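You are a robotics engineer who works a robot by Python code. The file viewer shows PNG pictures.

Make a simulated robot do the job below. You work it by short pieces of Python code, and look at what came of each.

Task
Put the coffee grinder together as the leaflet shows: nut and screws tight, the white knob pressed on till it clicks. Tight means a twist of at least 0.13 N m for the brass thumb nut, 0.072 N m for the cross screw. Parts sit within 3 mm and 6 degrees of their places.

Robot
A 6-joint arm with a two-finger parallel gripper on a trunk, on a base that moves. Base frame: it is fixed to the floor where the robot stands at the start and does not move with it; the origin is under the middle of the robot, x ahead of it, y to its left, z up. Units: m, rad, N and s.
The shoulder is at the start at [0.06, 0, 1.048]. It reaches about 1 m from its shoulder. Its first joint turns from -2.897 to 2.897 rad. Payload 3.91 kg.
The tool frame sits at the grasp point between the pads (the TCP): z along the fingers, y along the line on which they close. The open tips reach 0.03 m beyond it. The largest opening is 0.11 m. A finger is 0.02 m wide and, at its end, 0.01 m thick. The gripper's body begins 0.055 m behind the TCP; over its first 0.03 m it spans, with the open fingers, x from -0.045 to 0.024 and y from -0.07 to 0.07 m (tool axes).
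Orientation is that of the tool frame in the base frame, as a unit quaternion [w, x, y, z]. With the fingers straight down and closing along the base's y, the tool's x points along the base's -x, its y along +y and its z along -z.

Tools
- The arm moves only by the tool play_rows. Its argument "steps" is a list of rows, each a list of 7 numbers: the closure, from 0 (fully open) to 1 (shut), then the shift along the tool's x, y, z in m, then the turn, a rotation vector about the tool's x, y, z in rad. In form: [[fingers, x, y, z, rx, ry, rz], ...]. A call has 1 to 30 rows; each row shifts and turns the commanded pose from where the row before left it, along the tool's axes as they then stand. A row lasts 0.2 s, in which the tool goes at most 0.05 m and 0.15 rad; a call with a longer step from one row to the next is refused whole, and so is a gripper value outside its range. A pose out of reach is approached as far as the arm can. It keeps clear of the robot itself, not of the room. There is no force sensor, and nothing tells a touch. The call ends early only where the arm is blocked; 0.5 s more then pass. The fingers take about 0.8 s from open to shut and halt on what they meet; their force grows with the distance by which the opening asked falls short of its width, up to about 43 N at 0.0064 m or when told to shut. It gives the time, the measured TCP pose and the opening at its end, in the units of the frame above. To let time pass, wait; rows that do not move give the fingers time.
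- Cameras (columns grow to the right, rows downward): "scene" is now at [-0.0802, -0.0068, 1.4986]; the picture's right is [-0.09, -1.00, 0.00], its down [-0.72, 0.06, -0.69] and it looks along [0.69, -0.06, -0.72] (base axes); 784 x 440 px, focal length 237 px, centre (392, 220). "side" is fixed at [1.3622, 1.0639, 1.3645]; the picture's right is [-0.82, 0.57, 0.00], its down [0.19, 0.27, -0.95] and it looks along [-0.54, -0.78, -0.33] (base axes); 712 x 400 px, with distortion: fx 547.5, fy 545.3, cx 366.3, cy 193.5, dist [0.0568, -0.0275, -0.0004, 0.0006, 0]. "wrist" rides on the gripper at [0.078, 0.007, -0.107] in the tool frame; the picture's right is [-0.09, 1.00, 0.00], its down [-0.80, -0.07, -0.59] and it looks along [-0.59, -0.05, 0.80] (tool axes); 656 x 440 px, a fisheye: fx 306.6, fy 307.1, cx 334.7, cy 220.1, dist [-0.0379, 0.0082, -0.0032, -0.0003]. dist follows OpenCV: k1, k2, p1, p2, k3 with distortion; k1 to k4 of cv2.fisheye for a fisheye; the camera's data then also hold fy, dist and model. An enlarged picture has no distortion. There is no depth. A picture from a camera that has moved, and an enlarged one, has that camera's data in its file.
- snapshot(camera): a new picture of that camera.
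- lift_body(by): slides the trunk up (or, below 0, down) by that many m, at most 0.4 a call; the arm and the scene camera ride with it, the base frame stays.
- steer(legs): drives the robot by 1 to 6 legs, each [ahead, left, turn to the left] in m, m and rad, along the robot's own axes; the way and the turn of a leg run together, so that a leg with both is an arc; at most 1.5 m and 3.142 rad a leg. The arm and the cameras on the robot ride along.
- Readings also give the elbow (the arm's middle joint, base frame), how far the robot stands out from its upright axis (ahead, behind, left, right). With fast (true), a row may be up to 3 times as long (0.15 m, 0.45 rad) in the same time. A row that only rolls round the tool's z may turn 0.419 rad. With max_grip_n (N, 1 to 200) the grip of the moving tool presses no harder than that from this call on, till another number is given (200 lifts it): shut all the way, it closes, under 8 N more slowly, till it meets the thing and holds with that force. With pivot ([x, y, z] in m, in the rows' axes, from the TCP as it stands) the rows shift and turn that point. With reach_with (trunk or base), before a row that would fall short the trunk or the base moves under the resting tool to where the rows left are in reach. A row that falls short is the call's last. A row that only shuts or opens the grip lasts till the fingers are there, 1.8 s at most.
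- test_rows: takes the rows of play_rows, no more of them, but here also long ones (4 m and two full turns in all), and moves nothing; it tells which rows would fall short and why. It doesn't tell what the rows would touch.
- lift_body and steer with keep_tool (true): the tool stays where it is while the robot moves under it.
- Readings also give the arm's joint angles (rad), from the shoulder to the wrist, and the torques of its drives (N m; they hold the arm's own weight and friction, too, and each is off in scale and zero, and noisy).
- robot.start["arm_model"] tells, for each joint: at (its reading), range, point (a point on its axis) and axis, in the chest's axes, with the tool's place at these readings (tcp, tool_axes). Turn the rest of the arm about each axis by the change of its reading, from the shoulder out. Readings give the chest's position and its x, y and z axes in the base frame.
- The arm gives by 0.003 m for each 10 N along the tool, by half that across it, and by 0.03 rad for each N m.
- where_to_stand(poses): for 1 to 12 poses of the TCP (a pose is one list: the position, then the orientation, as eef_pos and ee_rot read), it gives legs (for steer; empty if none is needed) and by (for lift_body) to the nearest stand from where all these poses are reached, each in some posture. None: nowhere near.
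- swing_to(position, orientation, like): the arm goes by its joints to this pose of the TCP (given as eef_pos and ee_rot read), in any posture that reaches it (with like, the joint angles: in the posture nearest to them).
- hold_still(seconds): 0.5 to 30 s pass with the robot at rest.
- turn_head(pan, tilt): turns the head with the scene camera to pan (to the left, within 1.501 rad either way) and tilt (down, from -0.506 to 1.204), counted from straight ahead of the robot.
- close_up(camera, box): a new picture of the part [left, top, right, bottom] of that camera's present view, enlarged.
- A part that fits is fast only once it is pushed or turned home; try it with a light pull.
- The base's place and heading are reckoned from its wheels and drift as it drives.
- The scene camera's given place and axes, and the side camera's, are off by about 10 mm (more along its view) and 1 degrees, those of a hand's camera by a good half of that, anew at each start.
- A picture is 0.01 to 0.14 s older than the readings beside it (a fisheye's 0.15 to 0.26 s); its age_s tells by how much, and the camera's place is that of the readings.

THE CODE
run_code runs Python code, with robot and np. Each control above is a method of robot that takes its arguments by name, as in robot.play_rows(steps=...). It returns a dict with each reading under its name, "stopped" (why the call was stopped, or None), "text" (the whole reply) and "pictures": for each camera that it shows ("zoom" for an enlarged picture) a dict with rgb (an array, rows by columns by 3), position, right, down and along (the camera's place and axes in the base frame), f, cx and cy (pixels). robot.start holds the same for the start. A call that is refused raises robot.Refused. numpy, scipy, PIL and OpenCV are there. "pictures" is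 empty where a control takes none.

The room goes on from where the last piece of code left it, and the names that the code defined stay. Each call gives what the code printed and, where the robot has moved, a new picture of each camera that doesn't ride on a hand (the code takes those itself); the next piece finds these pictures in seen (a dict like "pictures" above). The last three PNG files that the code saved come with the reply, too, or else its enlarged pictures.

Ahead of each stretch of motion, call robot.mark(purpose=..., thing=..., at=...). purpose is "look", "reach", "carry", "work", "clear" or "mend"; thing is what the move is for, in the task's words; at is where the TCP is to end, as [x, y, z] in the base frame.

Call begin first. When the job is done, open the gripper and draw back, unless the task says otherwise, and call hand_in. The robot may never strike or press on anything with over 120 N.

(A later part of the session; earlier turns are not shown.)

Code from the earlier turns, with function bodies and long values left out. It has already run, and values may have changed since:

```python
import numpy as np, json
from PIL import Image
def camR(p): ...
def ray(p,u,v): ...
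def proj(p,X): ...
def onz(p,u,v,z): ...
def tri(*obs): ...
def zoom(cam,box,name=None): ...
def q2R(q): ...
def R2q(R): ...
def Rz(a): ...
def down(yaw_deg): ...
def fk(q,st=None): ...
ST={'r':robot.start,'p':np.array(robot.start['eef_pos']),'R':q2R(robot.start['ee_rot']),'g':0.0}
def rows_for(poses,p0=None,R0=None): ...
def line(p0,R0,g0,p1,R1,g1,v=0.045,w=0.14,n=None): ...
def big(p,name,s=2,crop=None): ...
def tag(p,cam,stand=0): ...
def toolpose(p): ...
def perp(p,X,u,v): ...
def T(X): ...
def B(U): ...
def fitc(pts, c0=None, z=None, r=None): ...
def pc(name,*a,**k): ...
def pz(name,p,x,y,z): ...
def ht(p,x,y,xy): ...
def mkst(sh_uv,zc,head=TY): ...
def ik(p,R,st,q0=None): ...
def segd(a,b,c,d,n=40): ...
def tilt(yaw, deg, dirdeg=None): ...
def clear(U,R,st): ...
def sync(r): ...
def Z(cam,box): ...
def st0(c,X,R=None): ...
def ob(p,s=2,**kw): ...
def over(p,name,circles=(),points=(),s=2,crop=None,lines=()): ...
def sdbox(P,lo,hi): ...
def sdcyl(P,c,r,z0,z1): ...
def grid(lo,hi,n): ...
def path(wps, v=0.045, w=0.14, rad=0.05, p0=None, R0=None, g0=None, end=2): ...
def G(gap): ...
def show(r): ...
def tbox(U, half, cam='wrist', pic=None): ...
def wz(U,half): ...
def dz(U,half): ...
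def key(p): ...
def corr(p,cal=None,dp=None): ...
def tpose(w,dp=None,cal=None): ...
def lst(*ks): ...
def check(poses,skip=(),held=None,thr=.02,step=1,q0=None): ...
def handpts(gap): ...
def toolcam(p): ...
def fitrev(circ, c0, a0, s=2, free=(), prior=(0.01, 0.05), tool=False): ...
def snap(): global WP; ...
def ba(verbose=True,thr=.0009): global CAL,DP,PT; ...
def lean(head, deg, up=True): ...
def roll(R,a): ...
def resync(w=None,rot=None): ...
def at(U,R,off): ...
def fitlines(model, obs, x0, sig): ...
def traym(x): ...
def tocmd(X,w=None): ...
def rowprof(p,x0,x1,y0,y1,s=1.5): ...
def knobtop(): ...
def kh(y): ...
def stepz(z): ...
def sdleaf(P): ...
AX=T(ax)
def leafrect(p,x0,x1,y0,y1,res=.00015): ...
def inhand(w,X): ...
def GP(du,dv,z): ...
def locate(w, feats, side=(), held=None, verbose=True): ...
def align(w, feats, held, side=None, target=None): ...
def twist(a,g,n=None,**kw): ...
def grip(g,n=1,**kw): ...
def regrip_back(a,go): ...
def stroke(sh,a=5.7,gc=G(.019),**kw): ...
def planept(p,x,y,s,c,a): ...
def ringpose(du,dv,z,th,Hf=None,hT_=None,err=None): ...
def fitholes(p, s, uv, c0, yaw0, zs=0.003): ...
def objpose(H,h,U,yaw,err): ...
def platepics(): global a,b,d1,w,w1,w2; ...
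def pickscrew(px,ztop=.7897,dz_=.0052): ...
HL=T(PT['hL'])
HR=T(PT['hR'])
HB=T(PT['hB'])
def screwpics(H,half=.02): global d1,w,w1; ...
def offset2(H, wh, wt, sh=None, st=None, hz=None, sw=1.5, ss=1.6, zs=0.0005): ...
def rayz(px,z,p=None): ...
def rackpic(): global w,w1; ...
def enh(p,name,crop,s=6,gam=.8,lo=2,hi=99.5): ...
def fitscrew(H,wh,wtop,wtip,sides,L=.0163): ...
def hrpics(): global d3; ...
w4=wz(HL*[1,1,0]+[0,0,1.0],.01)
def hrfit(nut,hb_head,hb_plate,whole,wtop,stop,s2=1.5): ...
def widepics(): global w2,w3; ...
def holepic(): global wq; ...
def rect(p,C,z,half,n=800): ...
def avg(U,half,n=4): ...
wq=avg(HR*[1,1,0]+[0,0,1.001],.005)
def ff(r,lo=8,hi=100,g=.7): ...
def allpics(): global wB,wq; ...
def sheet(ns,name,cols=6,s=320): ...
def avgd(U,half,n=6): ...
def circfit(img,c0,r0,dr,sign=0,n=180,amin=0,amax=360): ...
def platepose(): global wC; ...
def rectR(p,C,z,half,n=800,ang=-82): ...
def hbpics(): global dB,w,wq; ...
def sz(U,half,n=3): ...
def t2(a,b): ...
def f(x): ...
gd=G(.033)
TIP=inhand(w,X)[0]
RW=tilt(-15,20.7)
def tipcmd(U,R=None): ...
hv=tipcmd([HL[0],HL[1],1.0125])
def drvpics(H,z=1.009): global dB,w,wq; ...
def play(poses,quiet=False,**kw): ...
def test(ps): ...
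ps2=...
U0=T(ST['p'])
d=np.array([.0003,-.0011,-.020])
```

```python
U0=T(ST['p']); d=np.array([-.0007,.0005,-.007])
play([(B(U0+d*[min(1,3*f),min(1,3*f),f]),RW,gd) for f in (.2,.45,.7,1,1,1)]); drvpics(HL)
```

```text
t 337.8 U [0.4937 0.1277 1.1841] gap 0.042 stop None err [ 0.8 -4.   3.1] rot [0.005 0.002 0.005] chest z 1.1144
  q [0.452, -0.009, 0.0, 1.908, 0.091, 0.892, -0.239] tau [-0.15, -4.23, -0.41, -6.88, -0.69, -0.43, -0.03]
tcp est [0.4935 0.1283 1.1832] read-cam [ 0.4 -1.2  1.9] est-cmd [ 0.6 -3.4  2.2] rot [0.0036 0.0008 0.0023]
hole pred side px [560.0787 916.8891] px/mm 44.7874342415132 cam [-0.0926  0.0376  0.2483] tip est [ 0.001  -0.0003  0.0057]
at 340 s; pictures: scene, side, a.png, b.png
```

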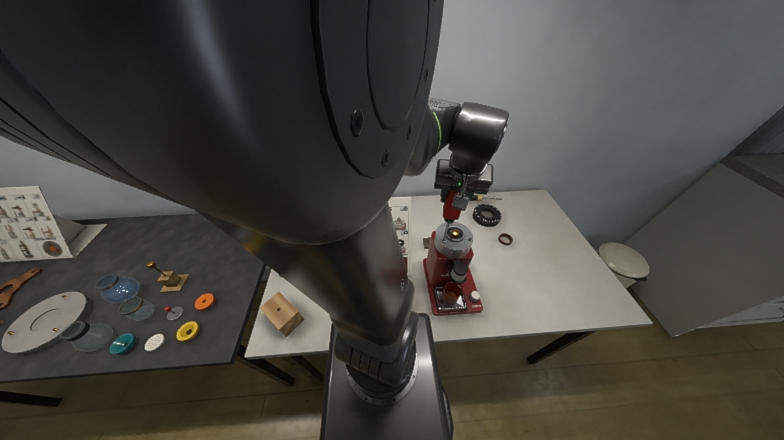

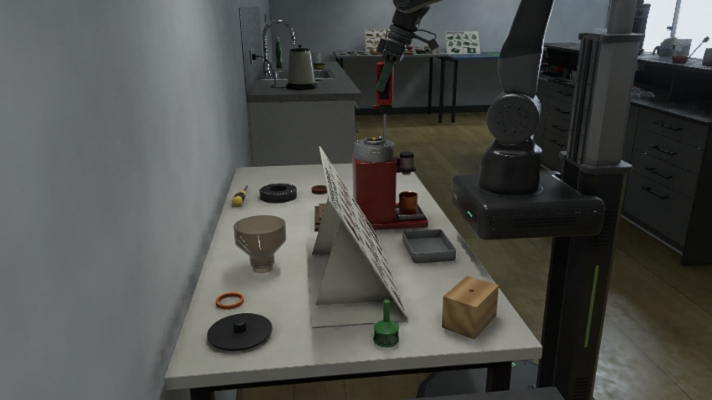

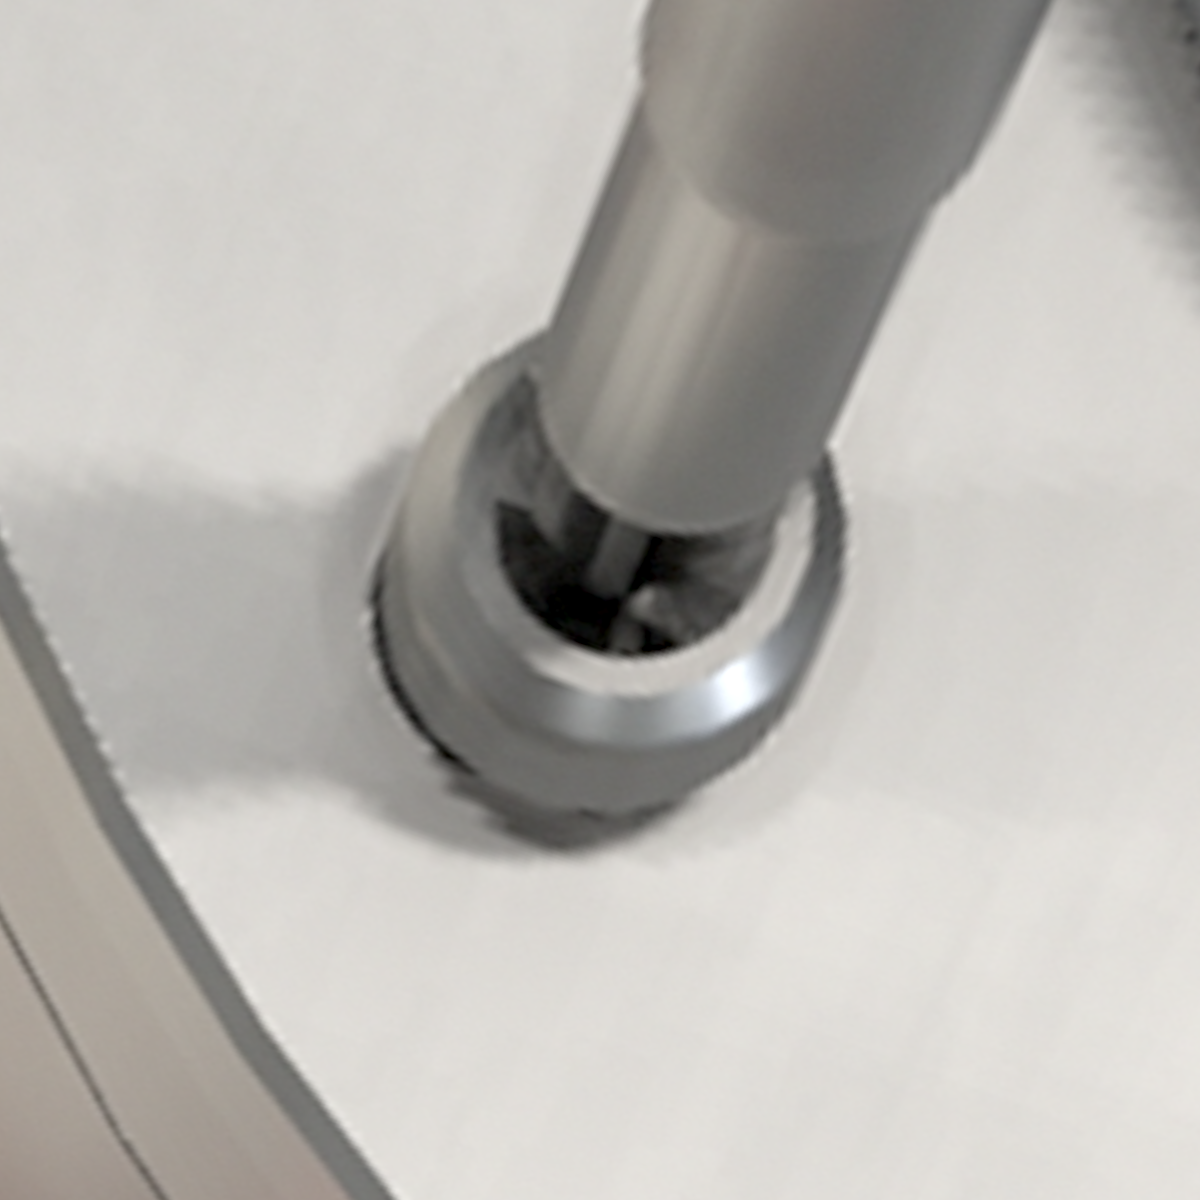

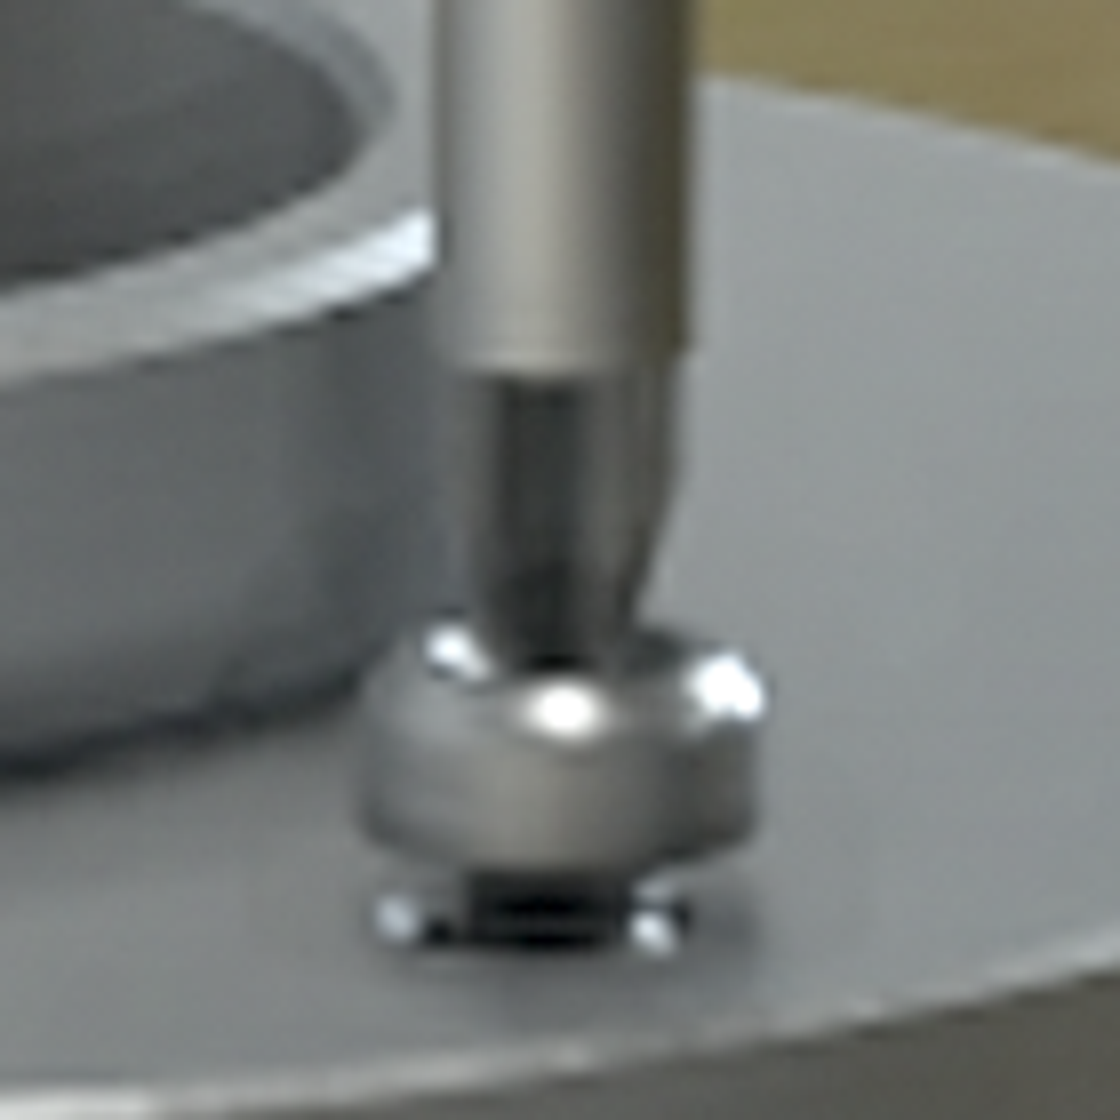

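```python
U0=T(ST['p']); d=np.array([0,0,-.003])
play([(B(U0+d*f),RW,gd) for f in (.25,.5,.75,1,1,1,1,1,1,1)])
def spin(H,n=4):
    ims=[]
    for i in range(n):
        p=dz(H*[1,1,0]+[0,0,1.008],.005); uv=proj(corr(p),B(H*[1,1,0]+[0,0,1.0]))[0]; x0,y0=int(round(uv[0]))-40,int(round(uv[1]))-90
        ims.append(np.array(Image.fromarray(ff(p['rgb'][y0:y0+105,x0:x0+80],10,160,.7)).resize((400,525),Image.BICUBIC)))
    Image.fromarray(np.hstack(ims)).save('c.png')
spin(HL); drvpics(HL)
```

```text
t 344.8 U [0.4926 0.128  1.1794] gap 0.042 stop None err [-0.4 -3.7  1.4] rot [0.001 0.    0.017] chest z 1.1143
  q [0.454, -0.005, 0.0, 1.916, 0.096, 0.88, -0.257] tau [0.49, -4.35, -0.34, -7.6, -0.4, -0.3, 0.48]
tcp est [0.4926 0.129  1.1795] read-cam [-0.2 -2.1 -0.3] est-cmd [-0.3 -2.7  1.6] rot [ 0.0019 -0.003   0.0038]
hole pred side px [560.0787 916.8891] px/mm 44.7874342415132 cam [-0.0938  0.0383  0.2443] tip est [0.0008 0.0001 0.0021]
at 346 s; pictures: scene, side, c.png, a.png, b.png
```

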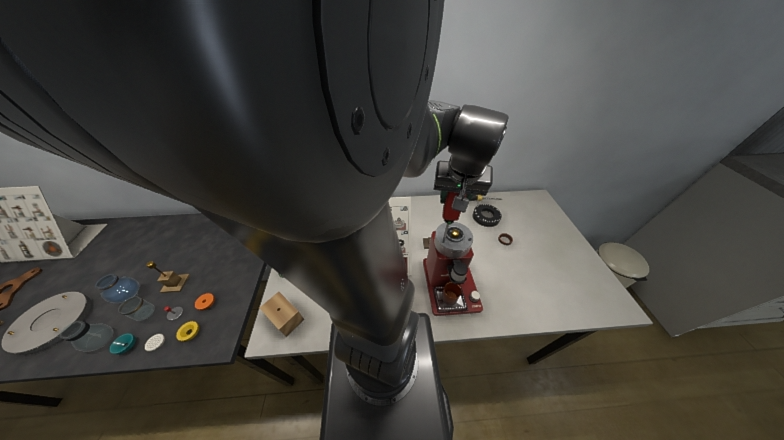

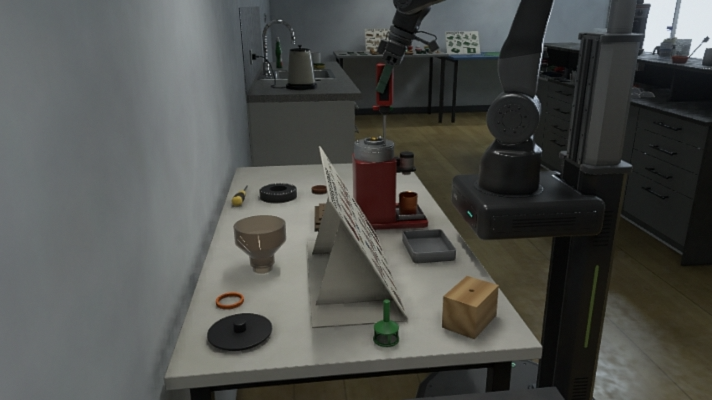

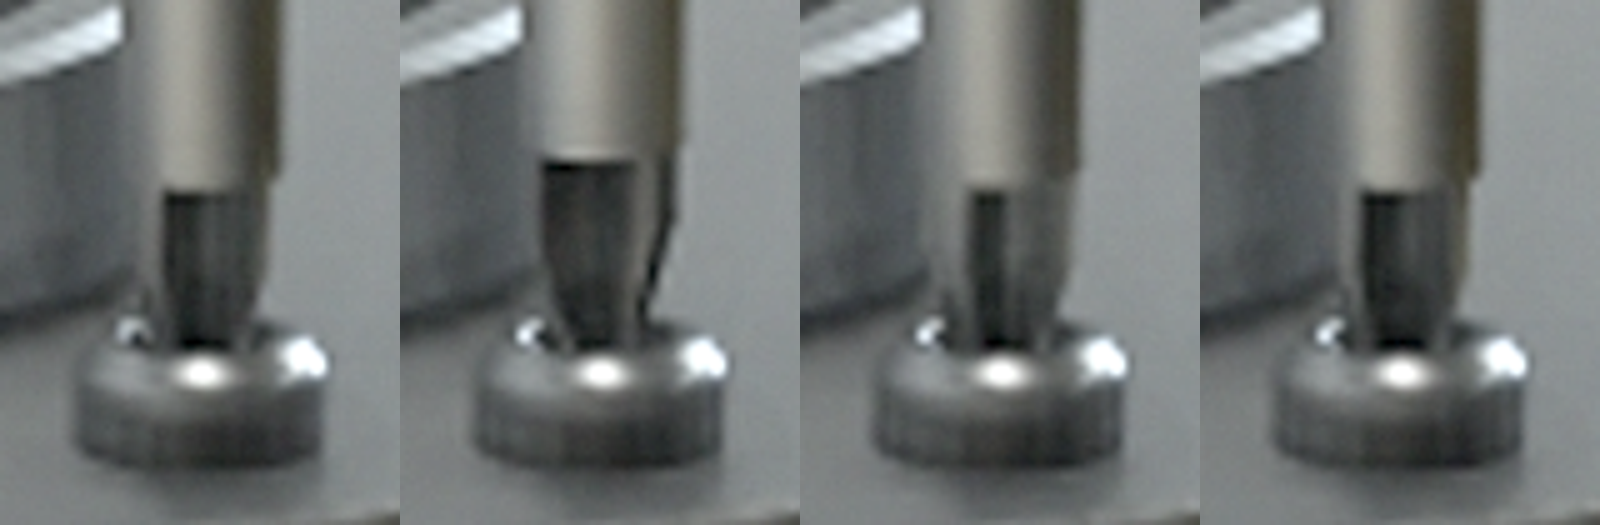

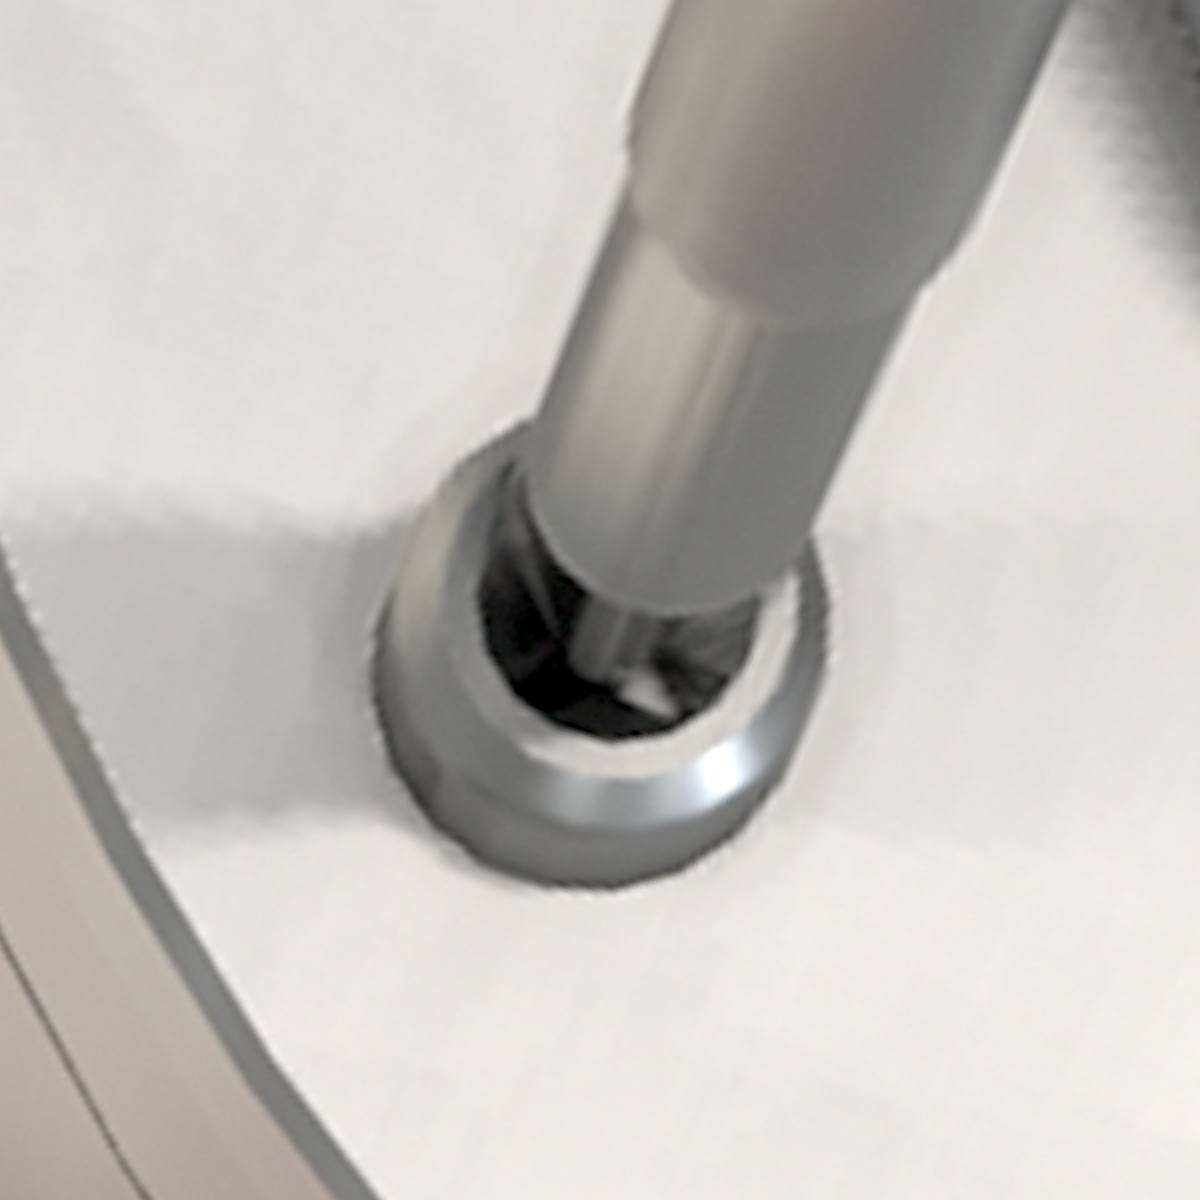

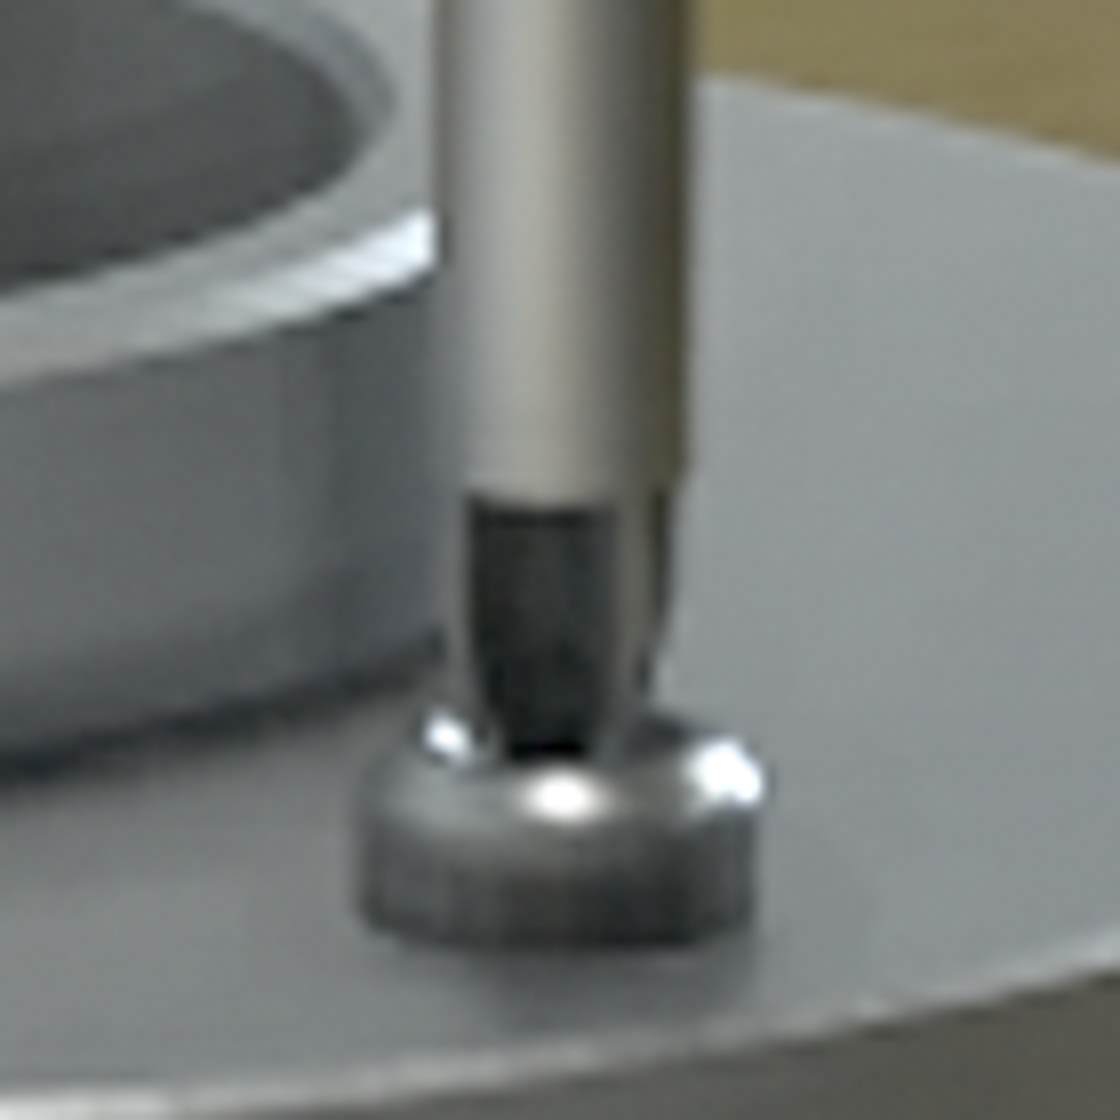

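```python
U0=T(ST['p']); OFF=np.array([-.0005,-.0004,0])
hv=tipcmd([HB[0],HB[1],1.0115])+OFF
robot.mark(purpose='carry',thing='screwdriver',at=B(hv).tolist())
ps=[(B(U0+[0,0,.007]),RW,gd),(B(U0+[0,0,.018]),RW,gd)]+path([(U0+[.012,-.006,.026],RW,gd),(hv+[-.008,.004,.013],RW,gd),(hv,RW,gd)],rad=.008,p0=B(U0+[0,0,.018]),v=.03,end=2)
for p,R,_ in ps: print(T(p+R@TIP).round(4),end=' ')
play(ps+[ps[-1]]); drvpics(HB)
w4=wz(HL*[1,1,0]+[0,0,1.004],.008); Image.fromarray(ff(rectR(w4,HL,1.004,.008,800,-90),5,220,.7)).save('c.png')
```

```text
[0.4918 0.1325 1.0075] [0.4918 0.1325 1.0185] [0.5032 0.1266 1.0249] [0.5239 0.1147 1.0257] [0.5446 0.1025 1.0248] [0.5568 0.0958 1.018 ] [0.5609 0.0937 1.0115] t 348.8 U [0.5632 0.0904 1.1878] gap 0.042 stop None err [ 1.2 -2.6 -1.2] rot [-0.002 -0.003  0.001] chest z 1.1141
  q [0.463, 0.169, 0.0, 1.724, 0.093, 0.892, -0.246] tau [-0.02, -15.36, -0.44, -10.38, -1.14, -0.45, -0.01]
tcp est [0.5625 0.09   1.1878] read-cam [ 1.3  0.8 -0. ] est-cmd [ 0.5 -2.9 -1.2] rot [-0.0005 -0.0071 -0.0017]
hole pred side px [557.1075 920.5187] px/mm 43.93736798853625 cam [-0.0931  0.0389  0.252 ] tip est [ 0.0023 -0.0004  0.0103]
Traceback (most recent call last):
  File "code244", line 7, in <module>
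    w4=wz(HL*[1,1,0]+[0,0,1.004],.008); Image.fromarray(ff(rectR(w4,HL,1.004,.008,800,-90),5,220,.7)).save('c.png')
  File "code22", line 10, in wz
    p=Z('wrist',tbox(U,half,pic=WP)); p['near']=True; return p
  File "code15", line 3, in Z
    def Z(cam,box): return tag(zoom(cam,box),cam,1)
                               ~~~~^^^^^^^^^
  File "code3", line 39, in zoom
    r=robot.close_up(camera=cam,box=[int(b) for b in box]); p=r['pictures']['zoom']
Refused: -44 is not a number from 0 to 440
at 349 s; pictures: scene, side, a.png, b.png
```

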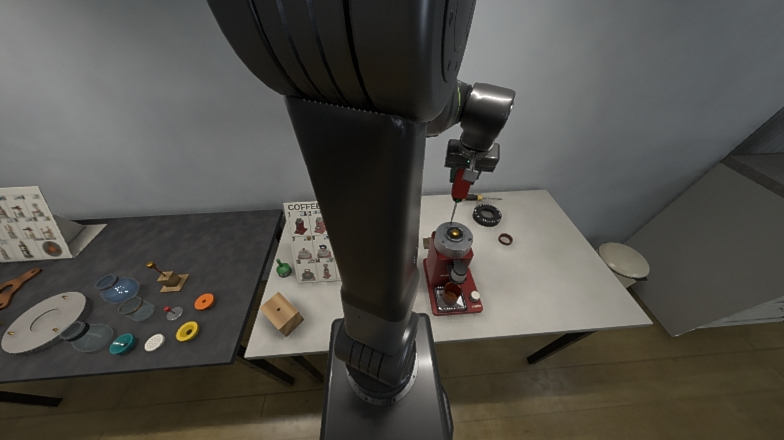

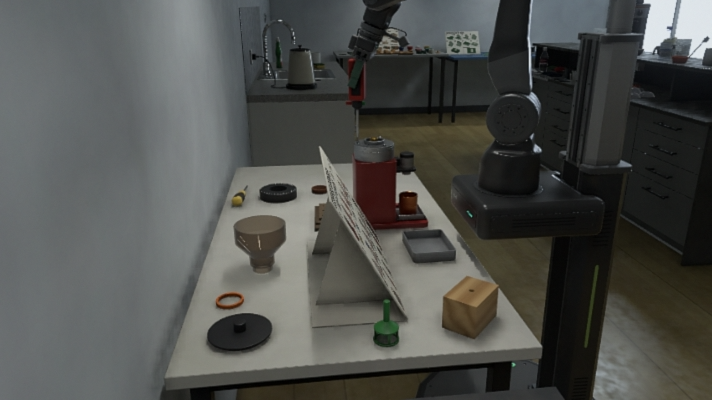

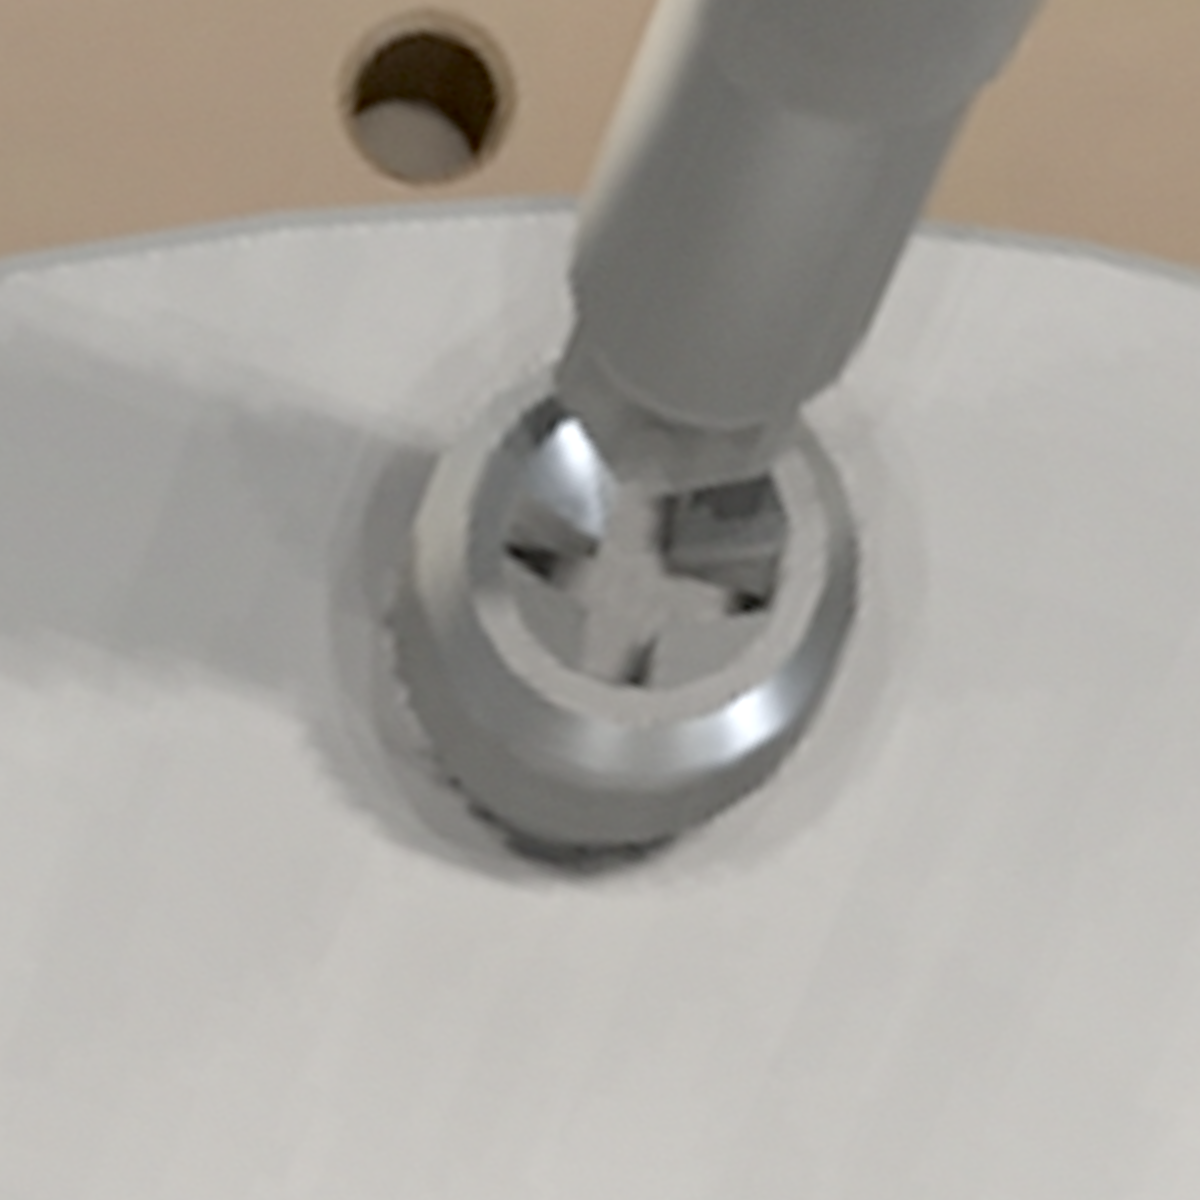

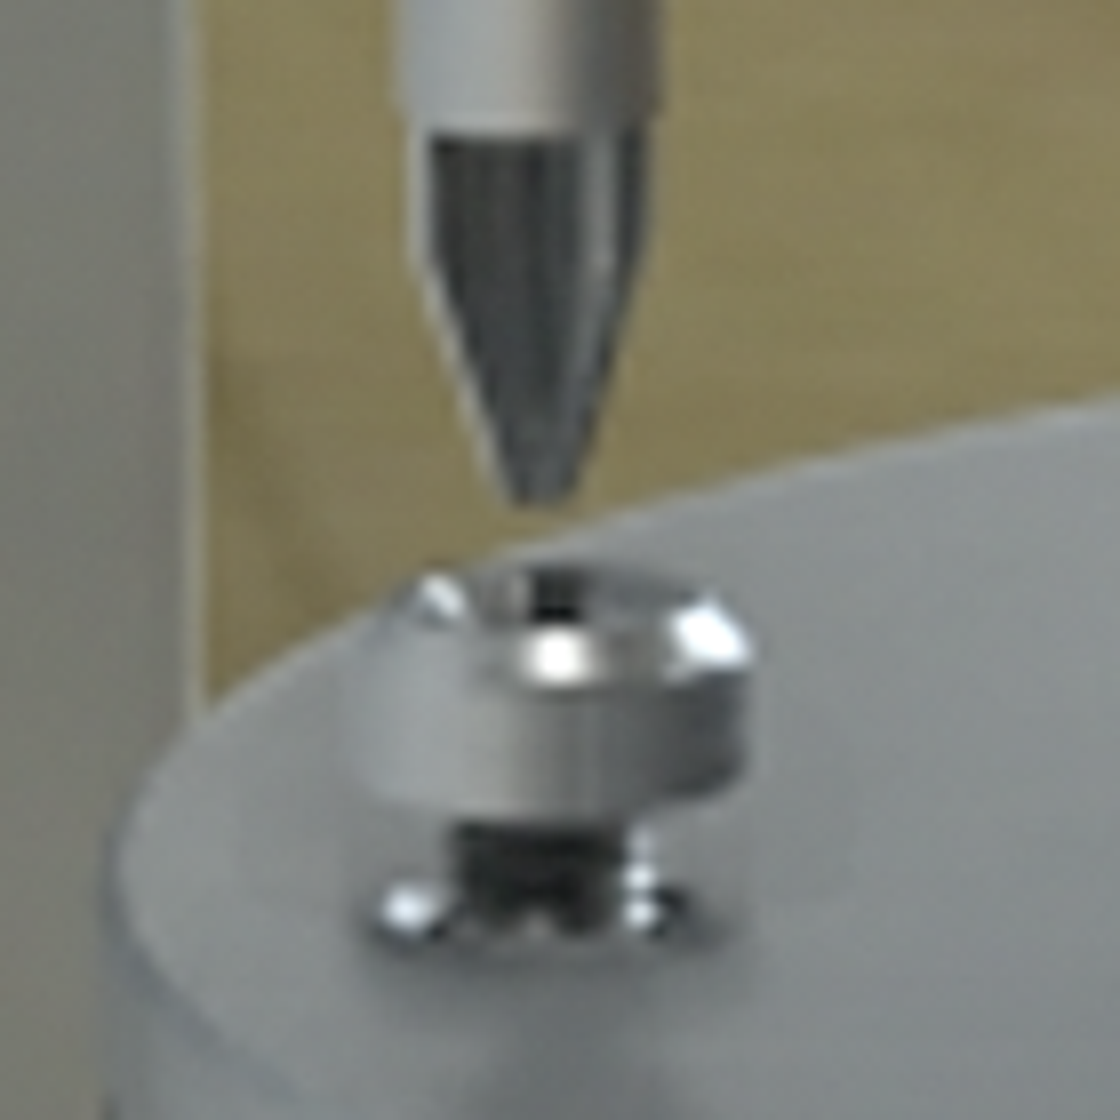

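```python
def drive(H,d,tot):
    U0=T(ST['p']); d=np.array([d[0],d[1],0]); robot.mark(purpose='work',thing='cross screw',at=B(U0+d-[0,0,tot]).tolist())
    zs=[.0015,.0035,.0055,.0075,tot-.0032,tot-.0024,tot-.0016,tot-.0008,tot,tot]
    r=play([(B(U0+d*min(1,(i+1)/2)-[0,0,z]),RW,gd) for i,z in enumerate(zs)],quiet=True); log=[]
    for k in range(8):
        tq=r['joint torques']; log.append((r['time_s'],tq[1],tq[6],r['eef_pos'][2]))
        if tq[6]>.2: break
        r=play([(ST['p'],RW,gd)]*2,quiet=True)
    print(log); return max(l[2] for l in log)>.2
ok=drive(HB,(-.0003,-.0003),.012)
if ok:
    U0=T(ST['p']); hv=tipcmd([HR[0],HR[1],1.0115])+OFF+[.0003,0,0]
    robot.mark(purpose='carry',thing='screwdriver',at=B(hv).tolist())
    ps=[(B(U0+[0,0,.007]),RW,gd),(B(U0+[0,0,.018]),RW,gd)]+path([(U0+[-.012,-.008,.026],RW,gd),(hv+[.008,.003,.013],RW,gd),(hv,RW,gd)],rad=.008,p0=B(U0+[0,0,.018]),v=.03,end=2)
    play(ps+[ps[-1]]); drvpics(HR,1.012)
else: drvpics(HB)
d5=dz(AX+[0,0,.008],.04); Image.fromarray(ff(d5['rgb'],0,200,.7)).resize((1424,796),Image.BICUBIC).save('c.png')
```

```text
[(351.0, -5.87, 0.07, 1.1813), (351.5, -6.94, 0.0, 1.1817), (352.0, -7.81, 0.01, 1.1807), (352.5, -9.1, 0.24, 1.1788)]
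t 354.2 U [0.4917 0.0499 1.1871] gap 0.042 stop None err [-2.2 -2.8 -1.9] rot [ 0.001 -0.005  0.001] chest z 1.1147
  q [0.681, 0.113, 0.0, 1.765, 0.183, 0.935, -0.503] tau [-0.74, -13.76, -0.13, -10.68, -1.13, -0.4, 0.06]
tcp est [0.4918 0.0494 1.1877] read-cam [-0.1  1.  -1.1] est-cmd [-2.2 -3.3 -1.3] rot [ 0.0014 -0.0048 -0.0013]
hole pred side px [560.3095 923.2781] px/mm 42.62974736144975 cam [-0.0954  0.0384  0.2522] tip est [-0.0005 -0.0004  0.0102]
at 354 s; pictures: scene, side, a.png, b.png, c.png
```

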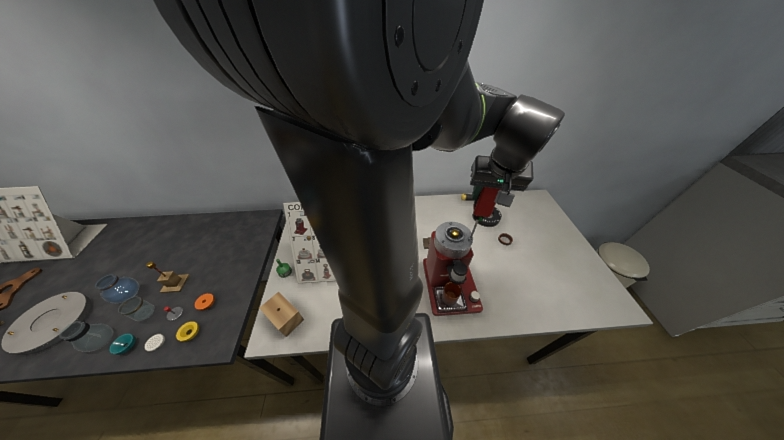

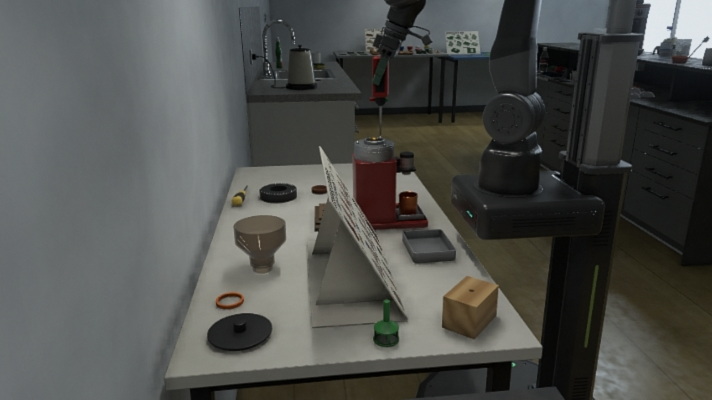

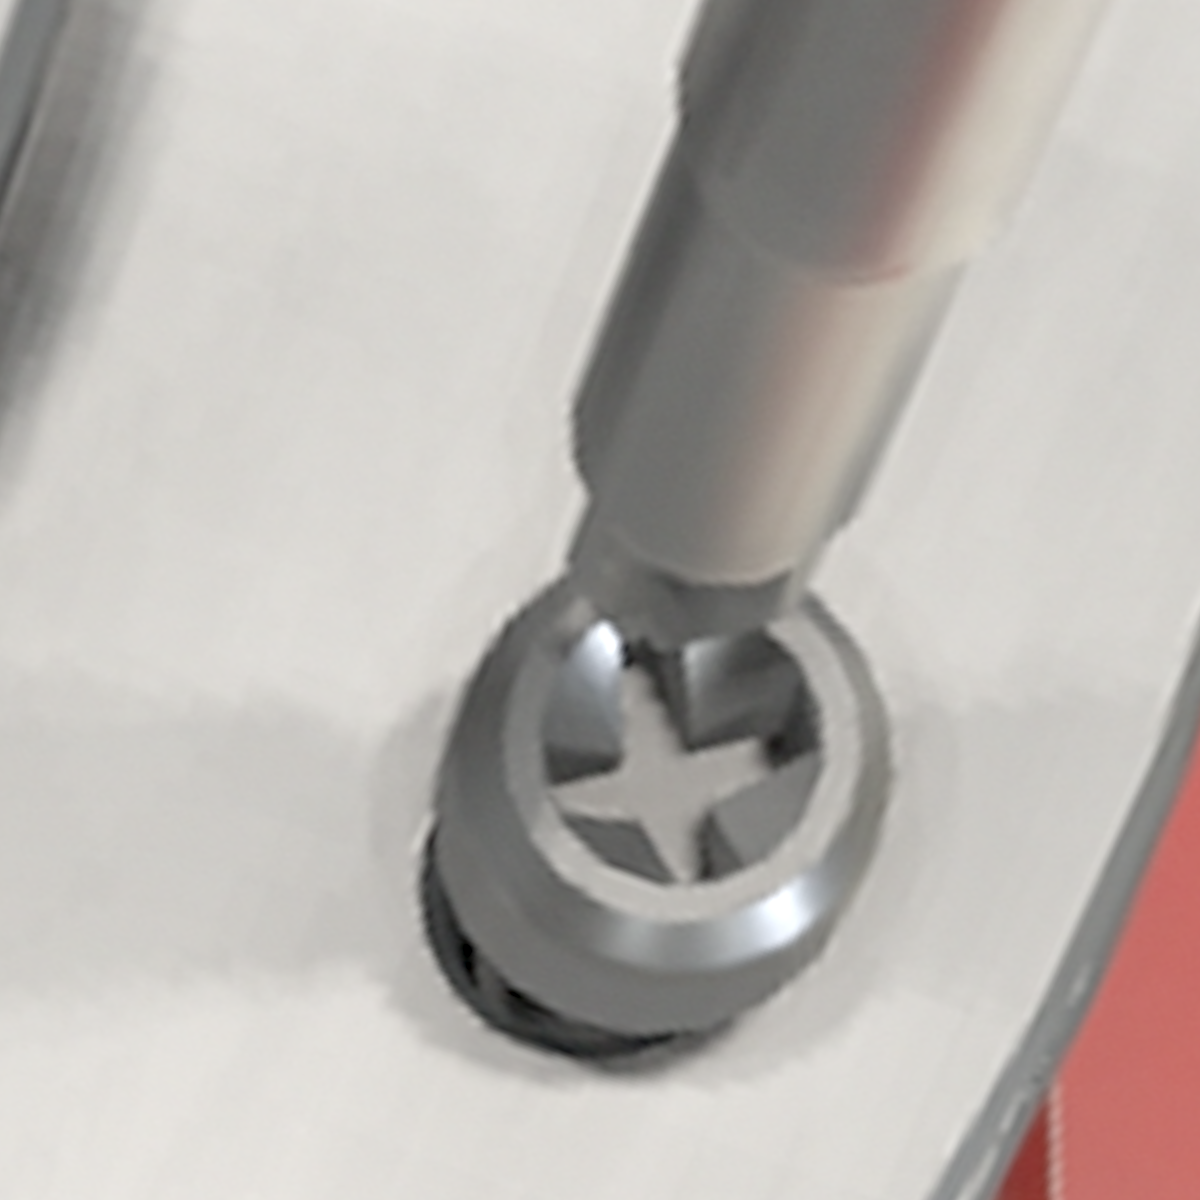

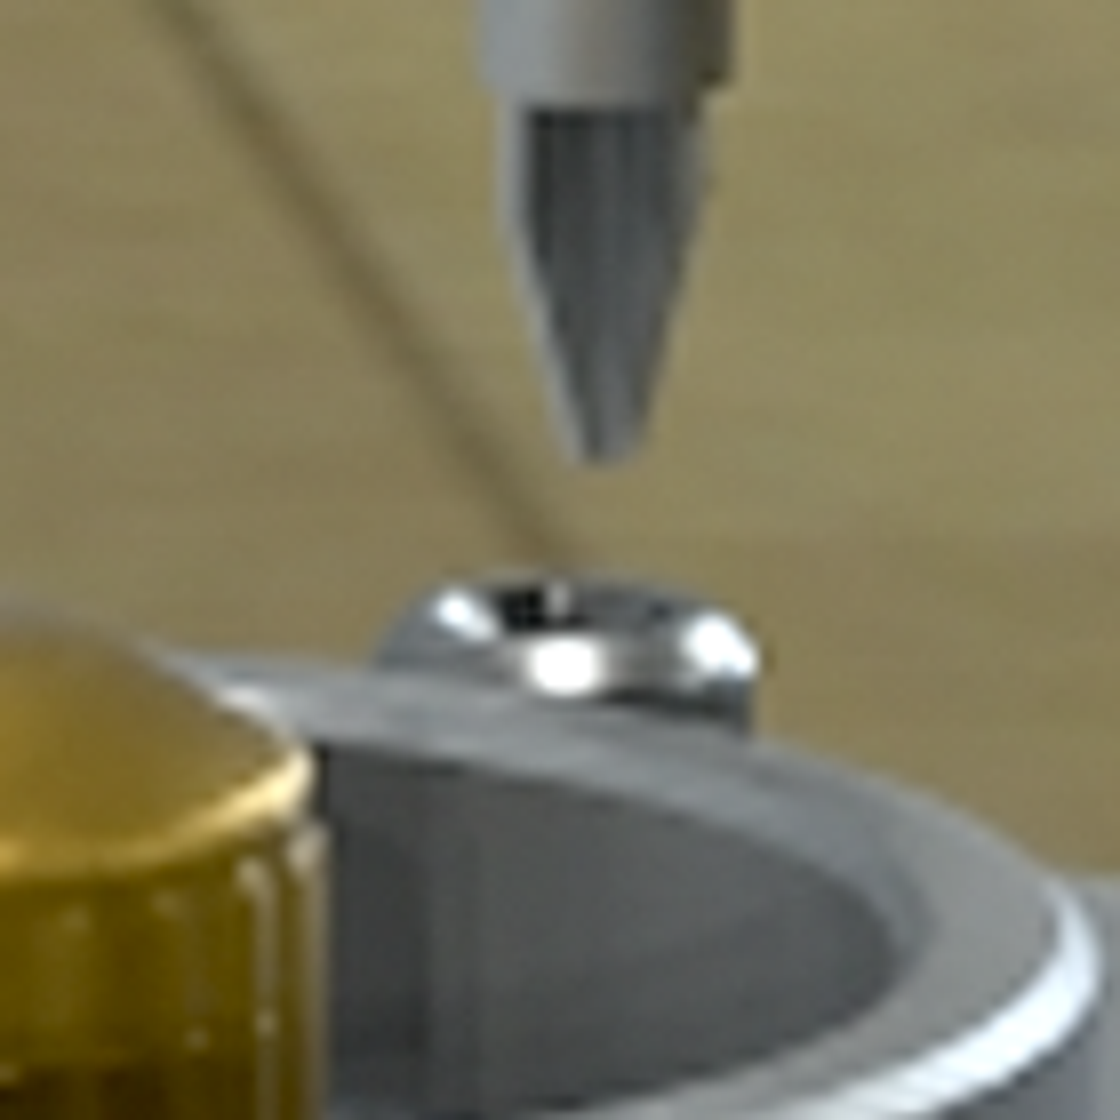

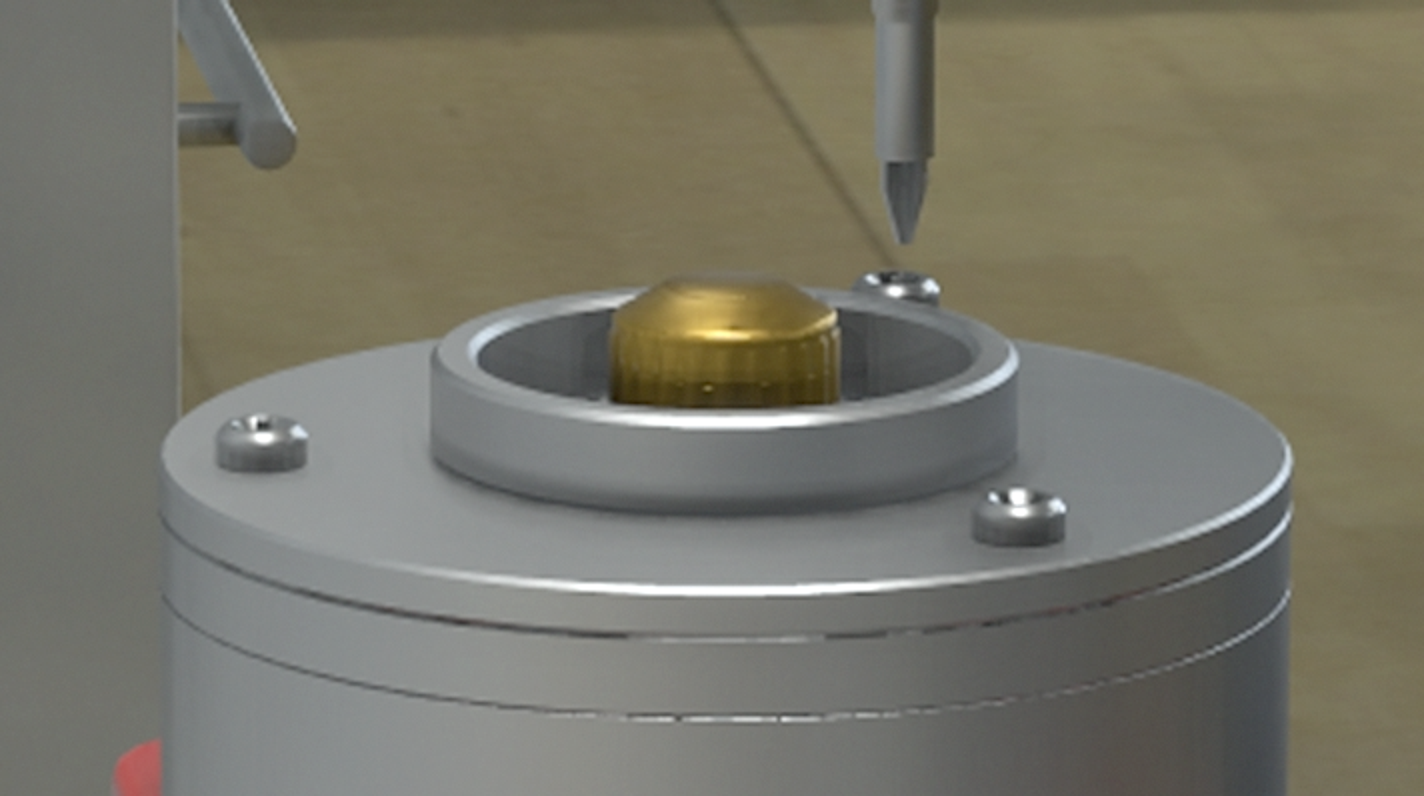

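```python
drvpics(HR,1.012); print(WP.get('age_s'),wq.get('age_s'))
```

```text
tcp est [0.4918 0.0494 1.1877] read-cam [-0.1  1.  -1.1] est-cmd [-2.2 -3.3 -1.3] rot [ 0.0014 -0.0048 -0.0013]
hole pred side px [560.3095 923.2781] px/mm 42.62974736144975 cam [-0.0954  0.0384  0.2522] tip est [-0.0005 -0.0004  0.0102]
0.174 0.174
at 354 s; pictures: a.png, b.png
```

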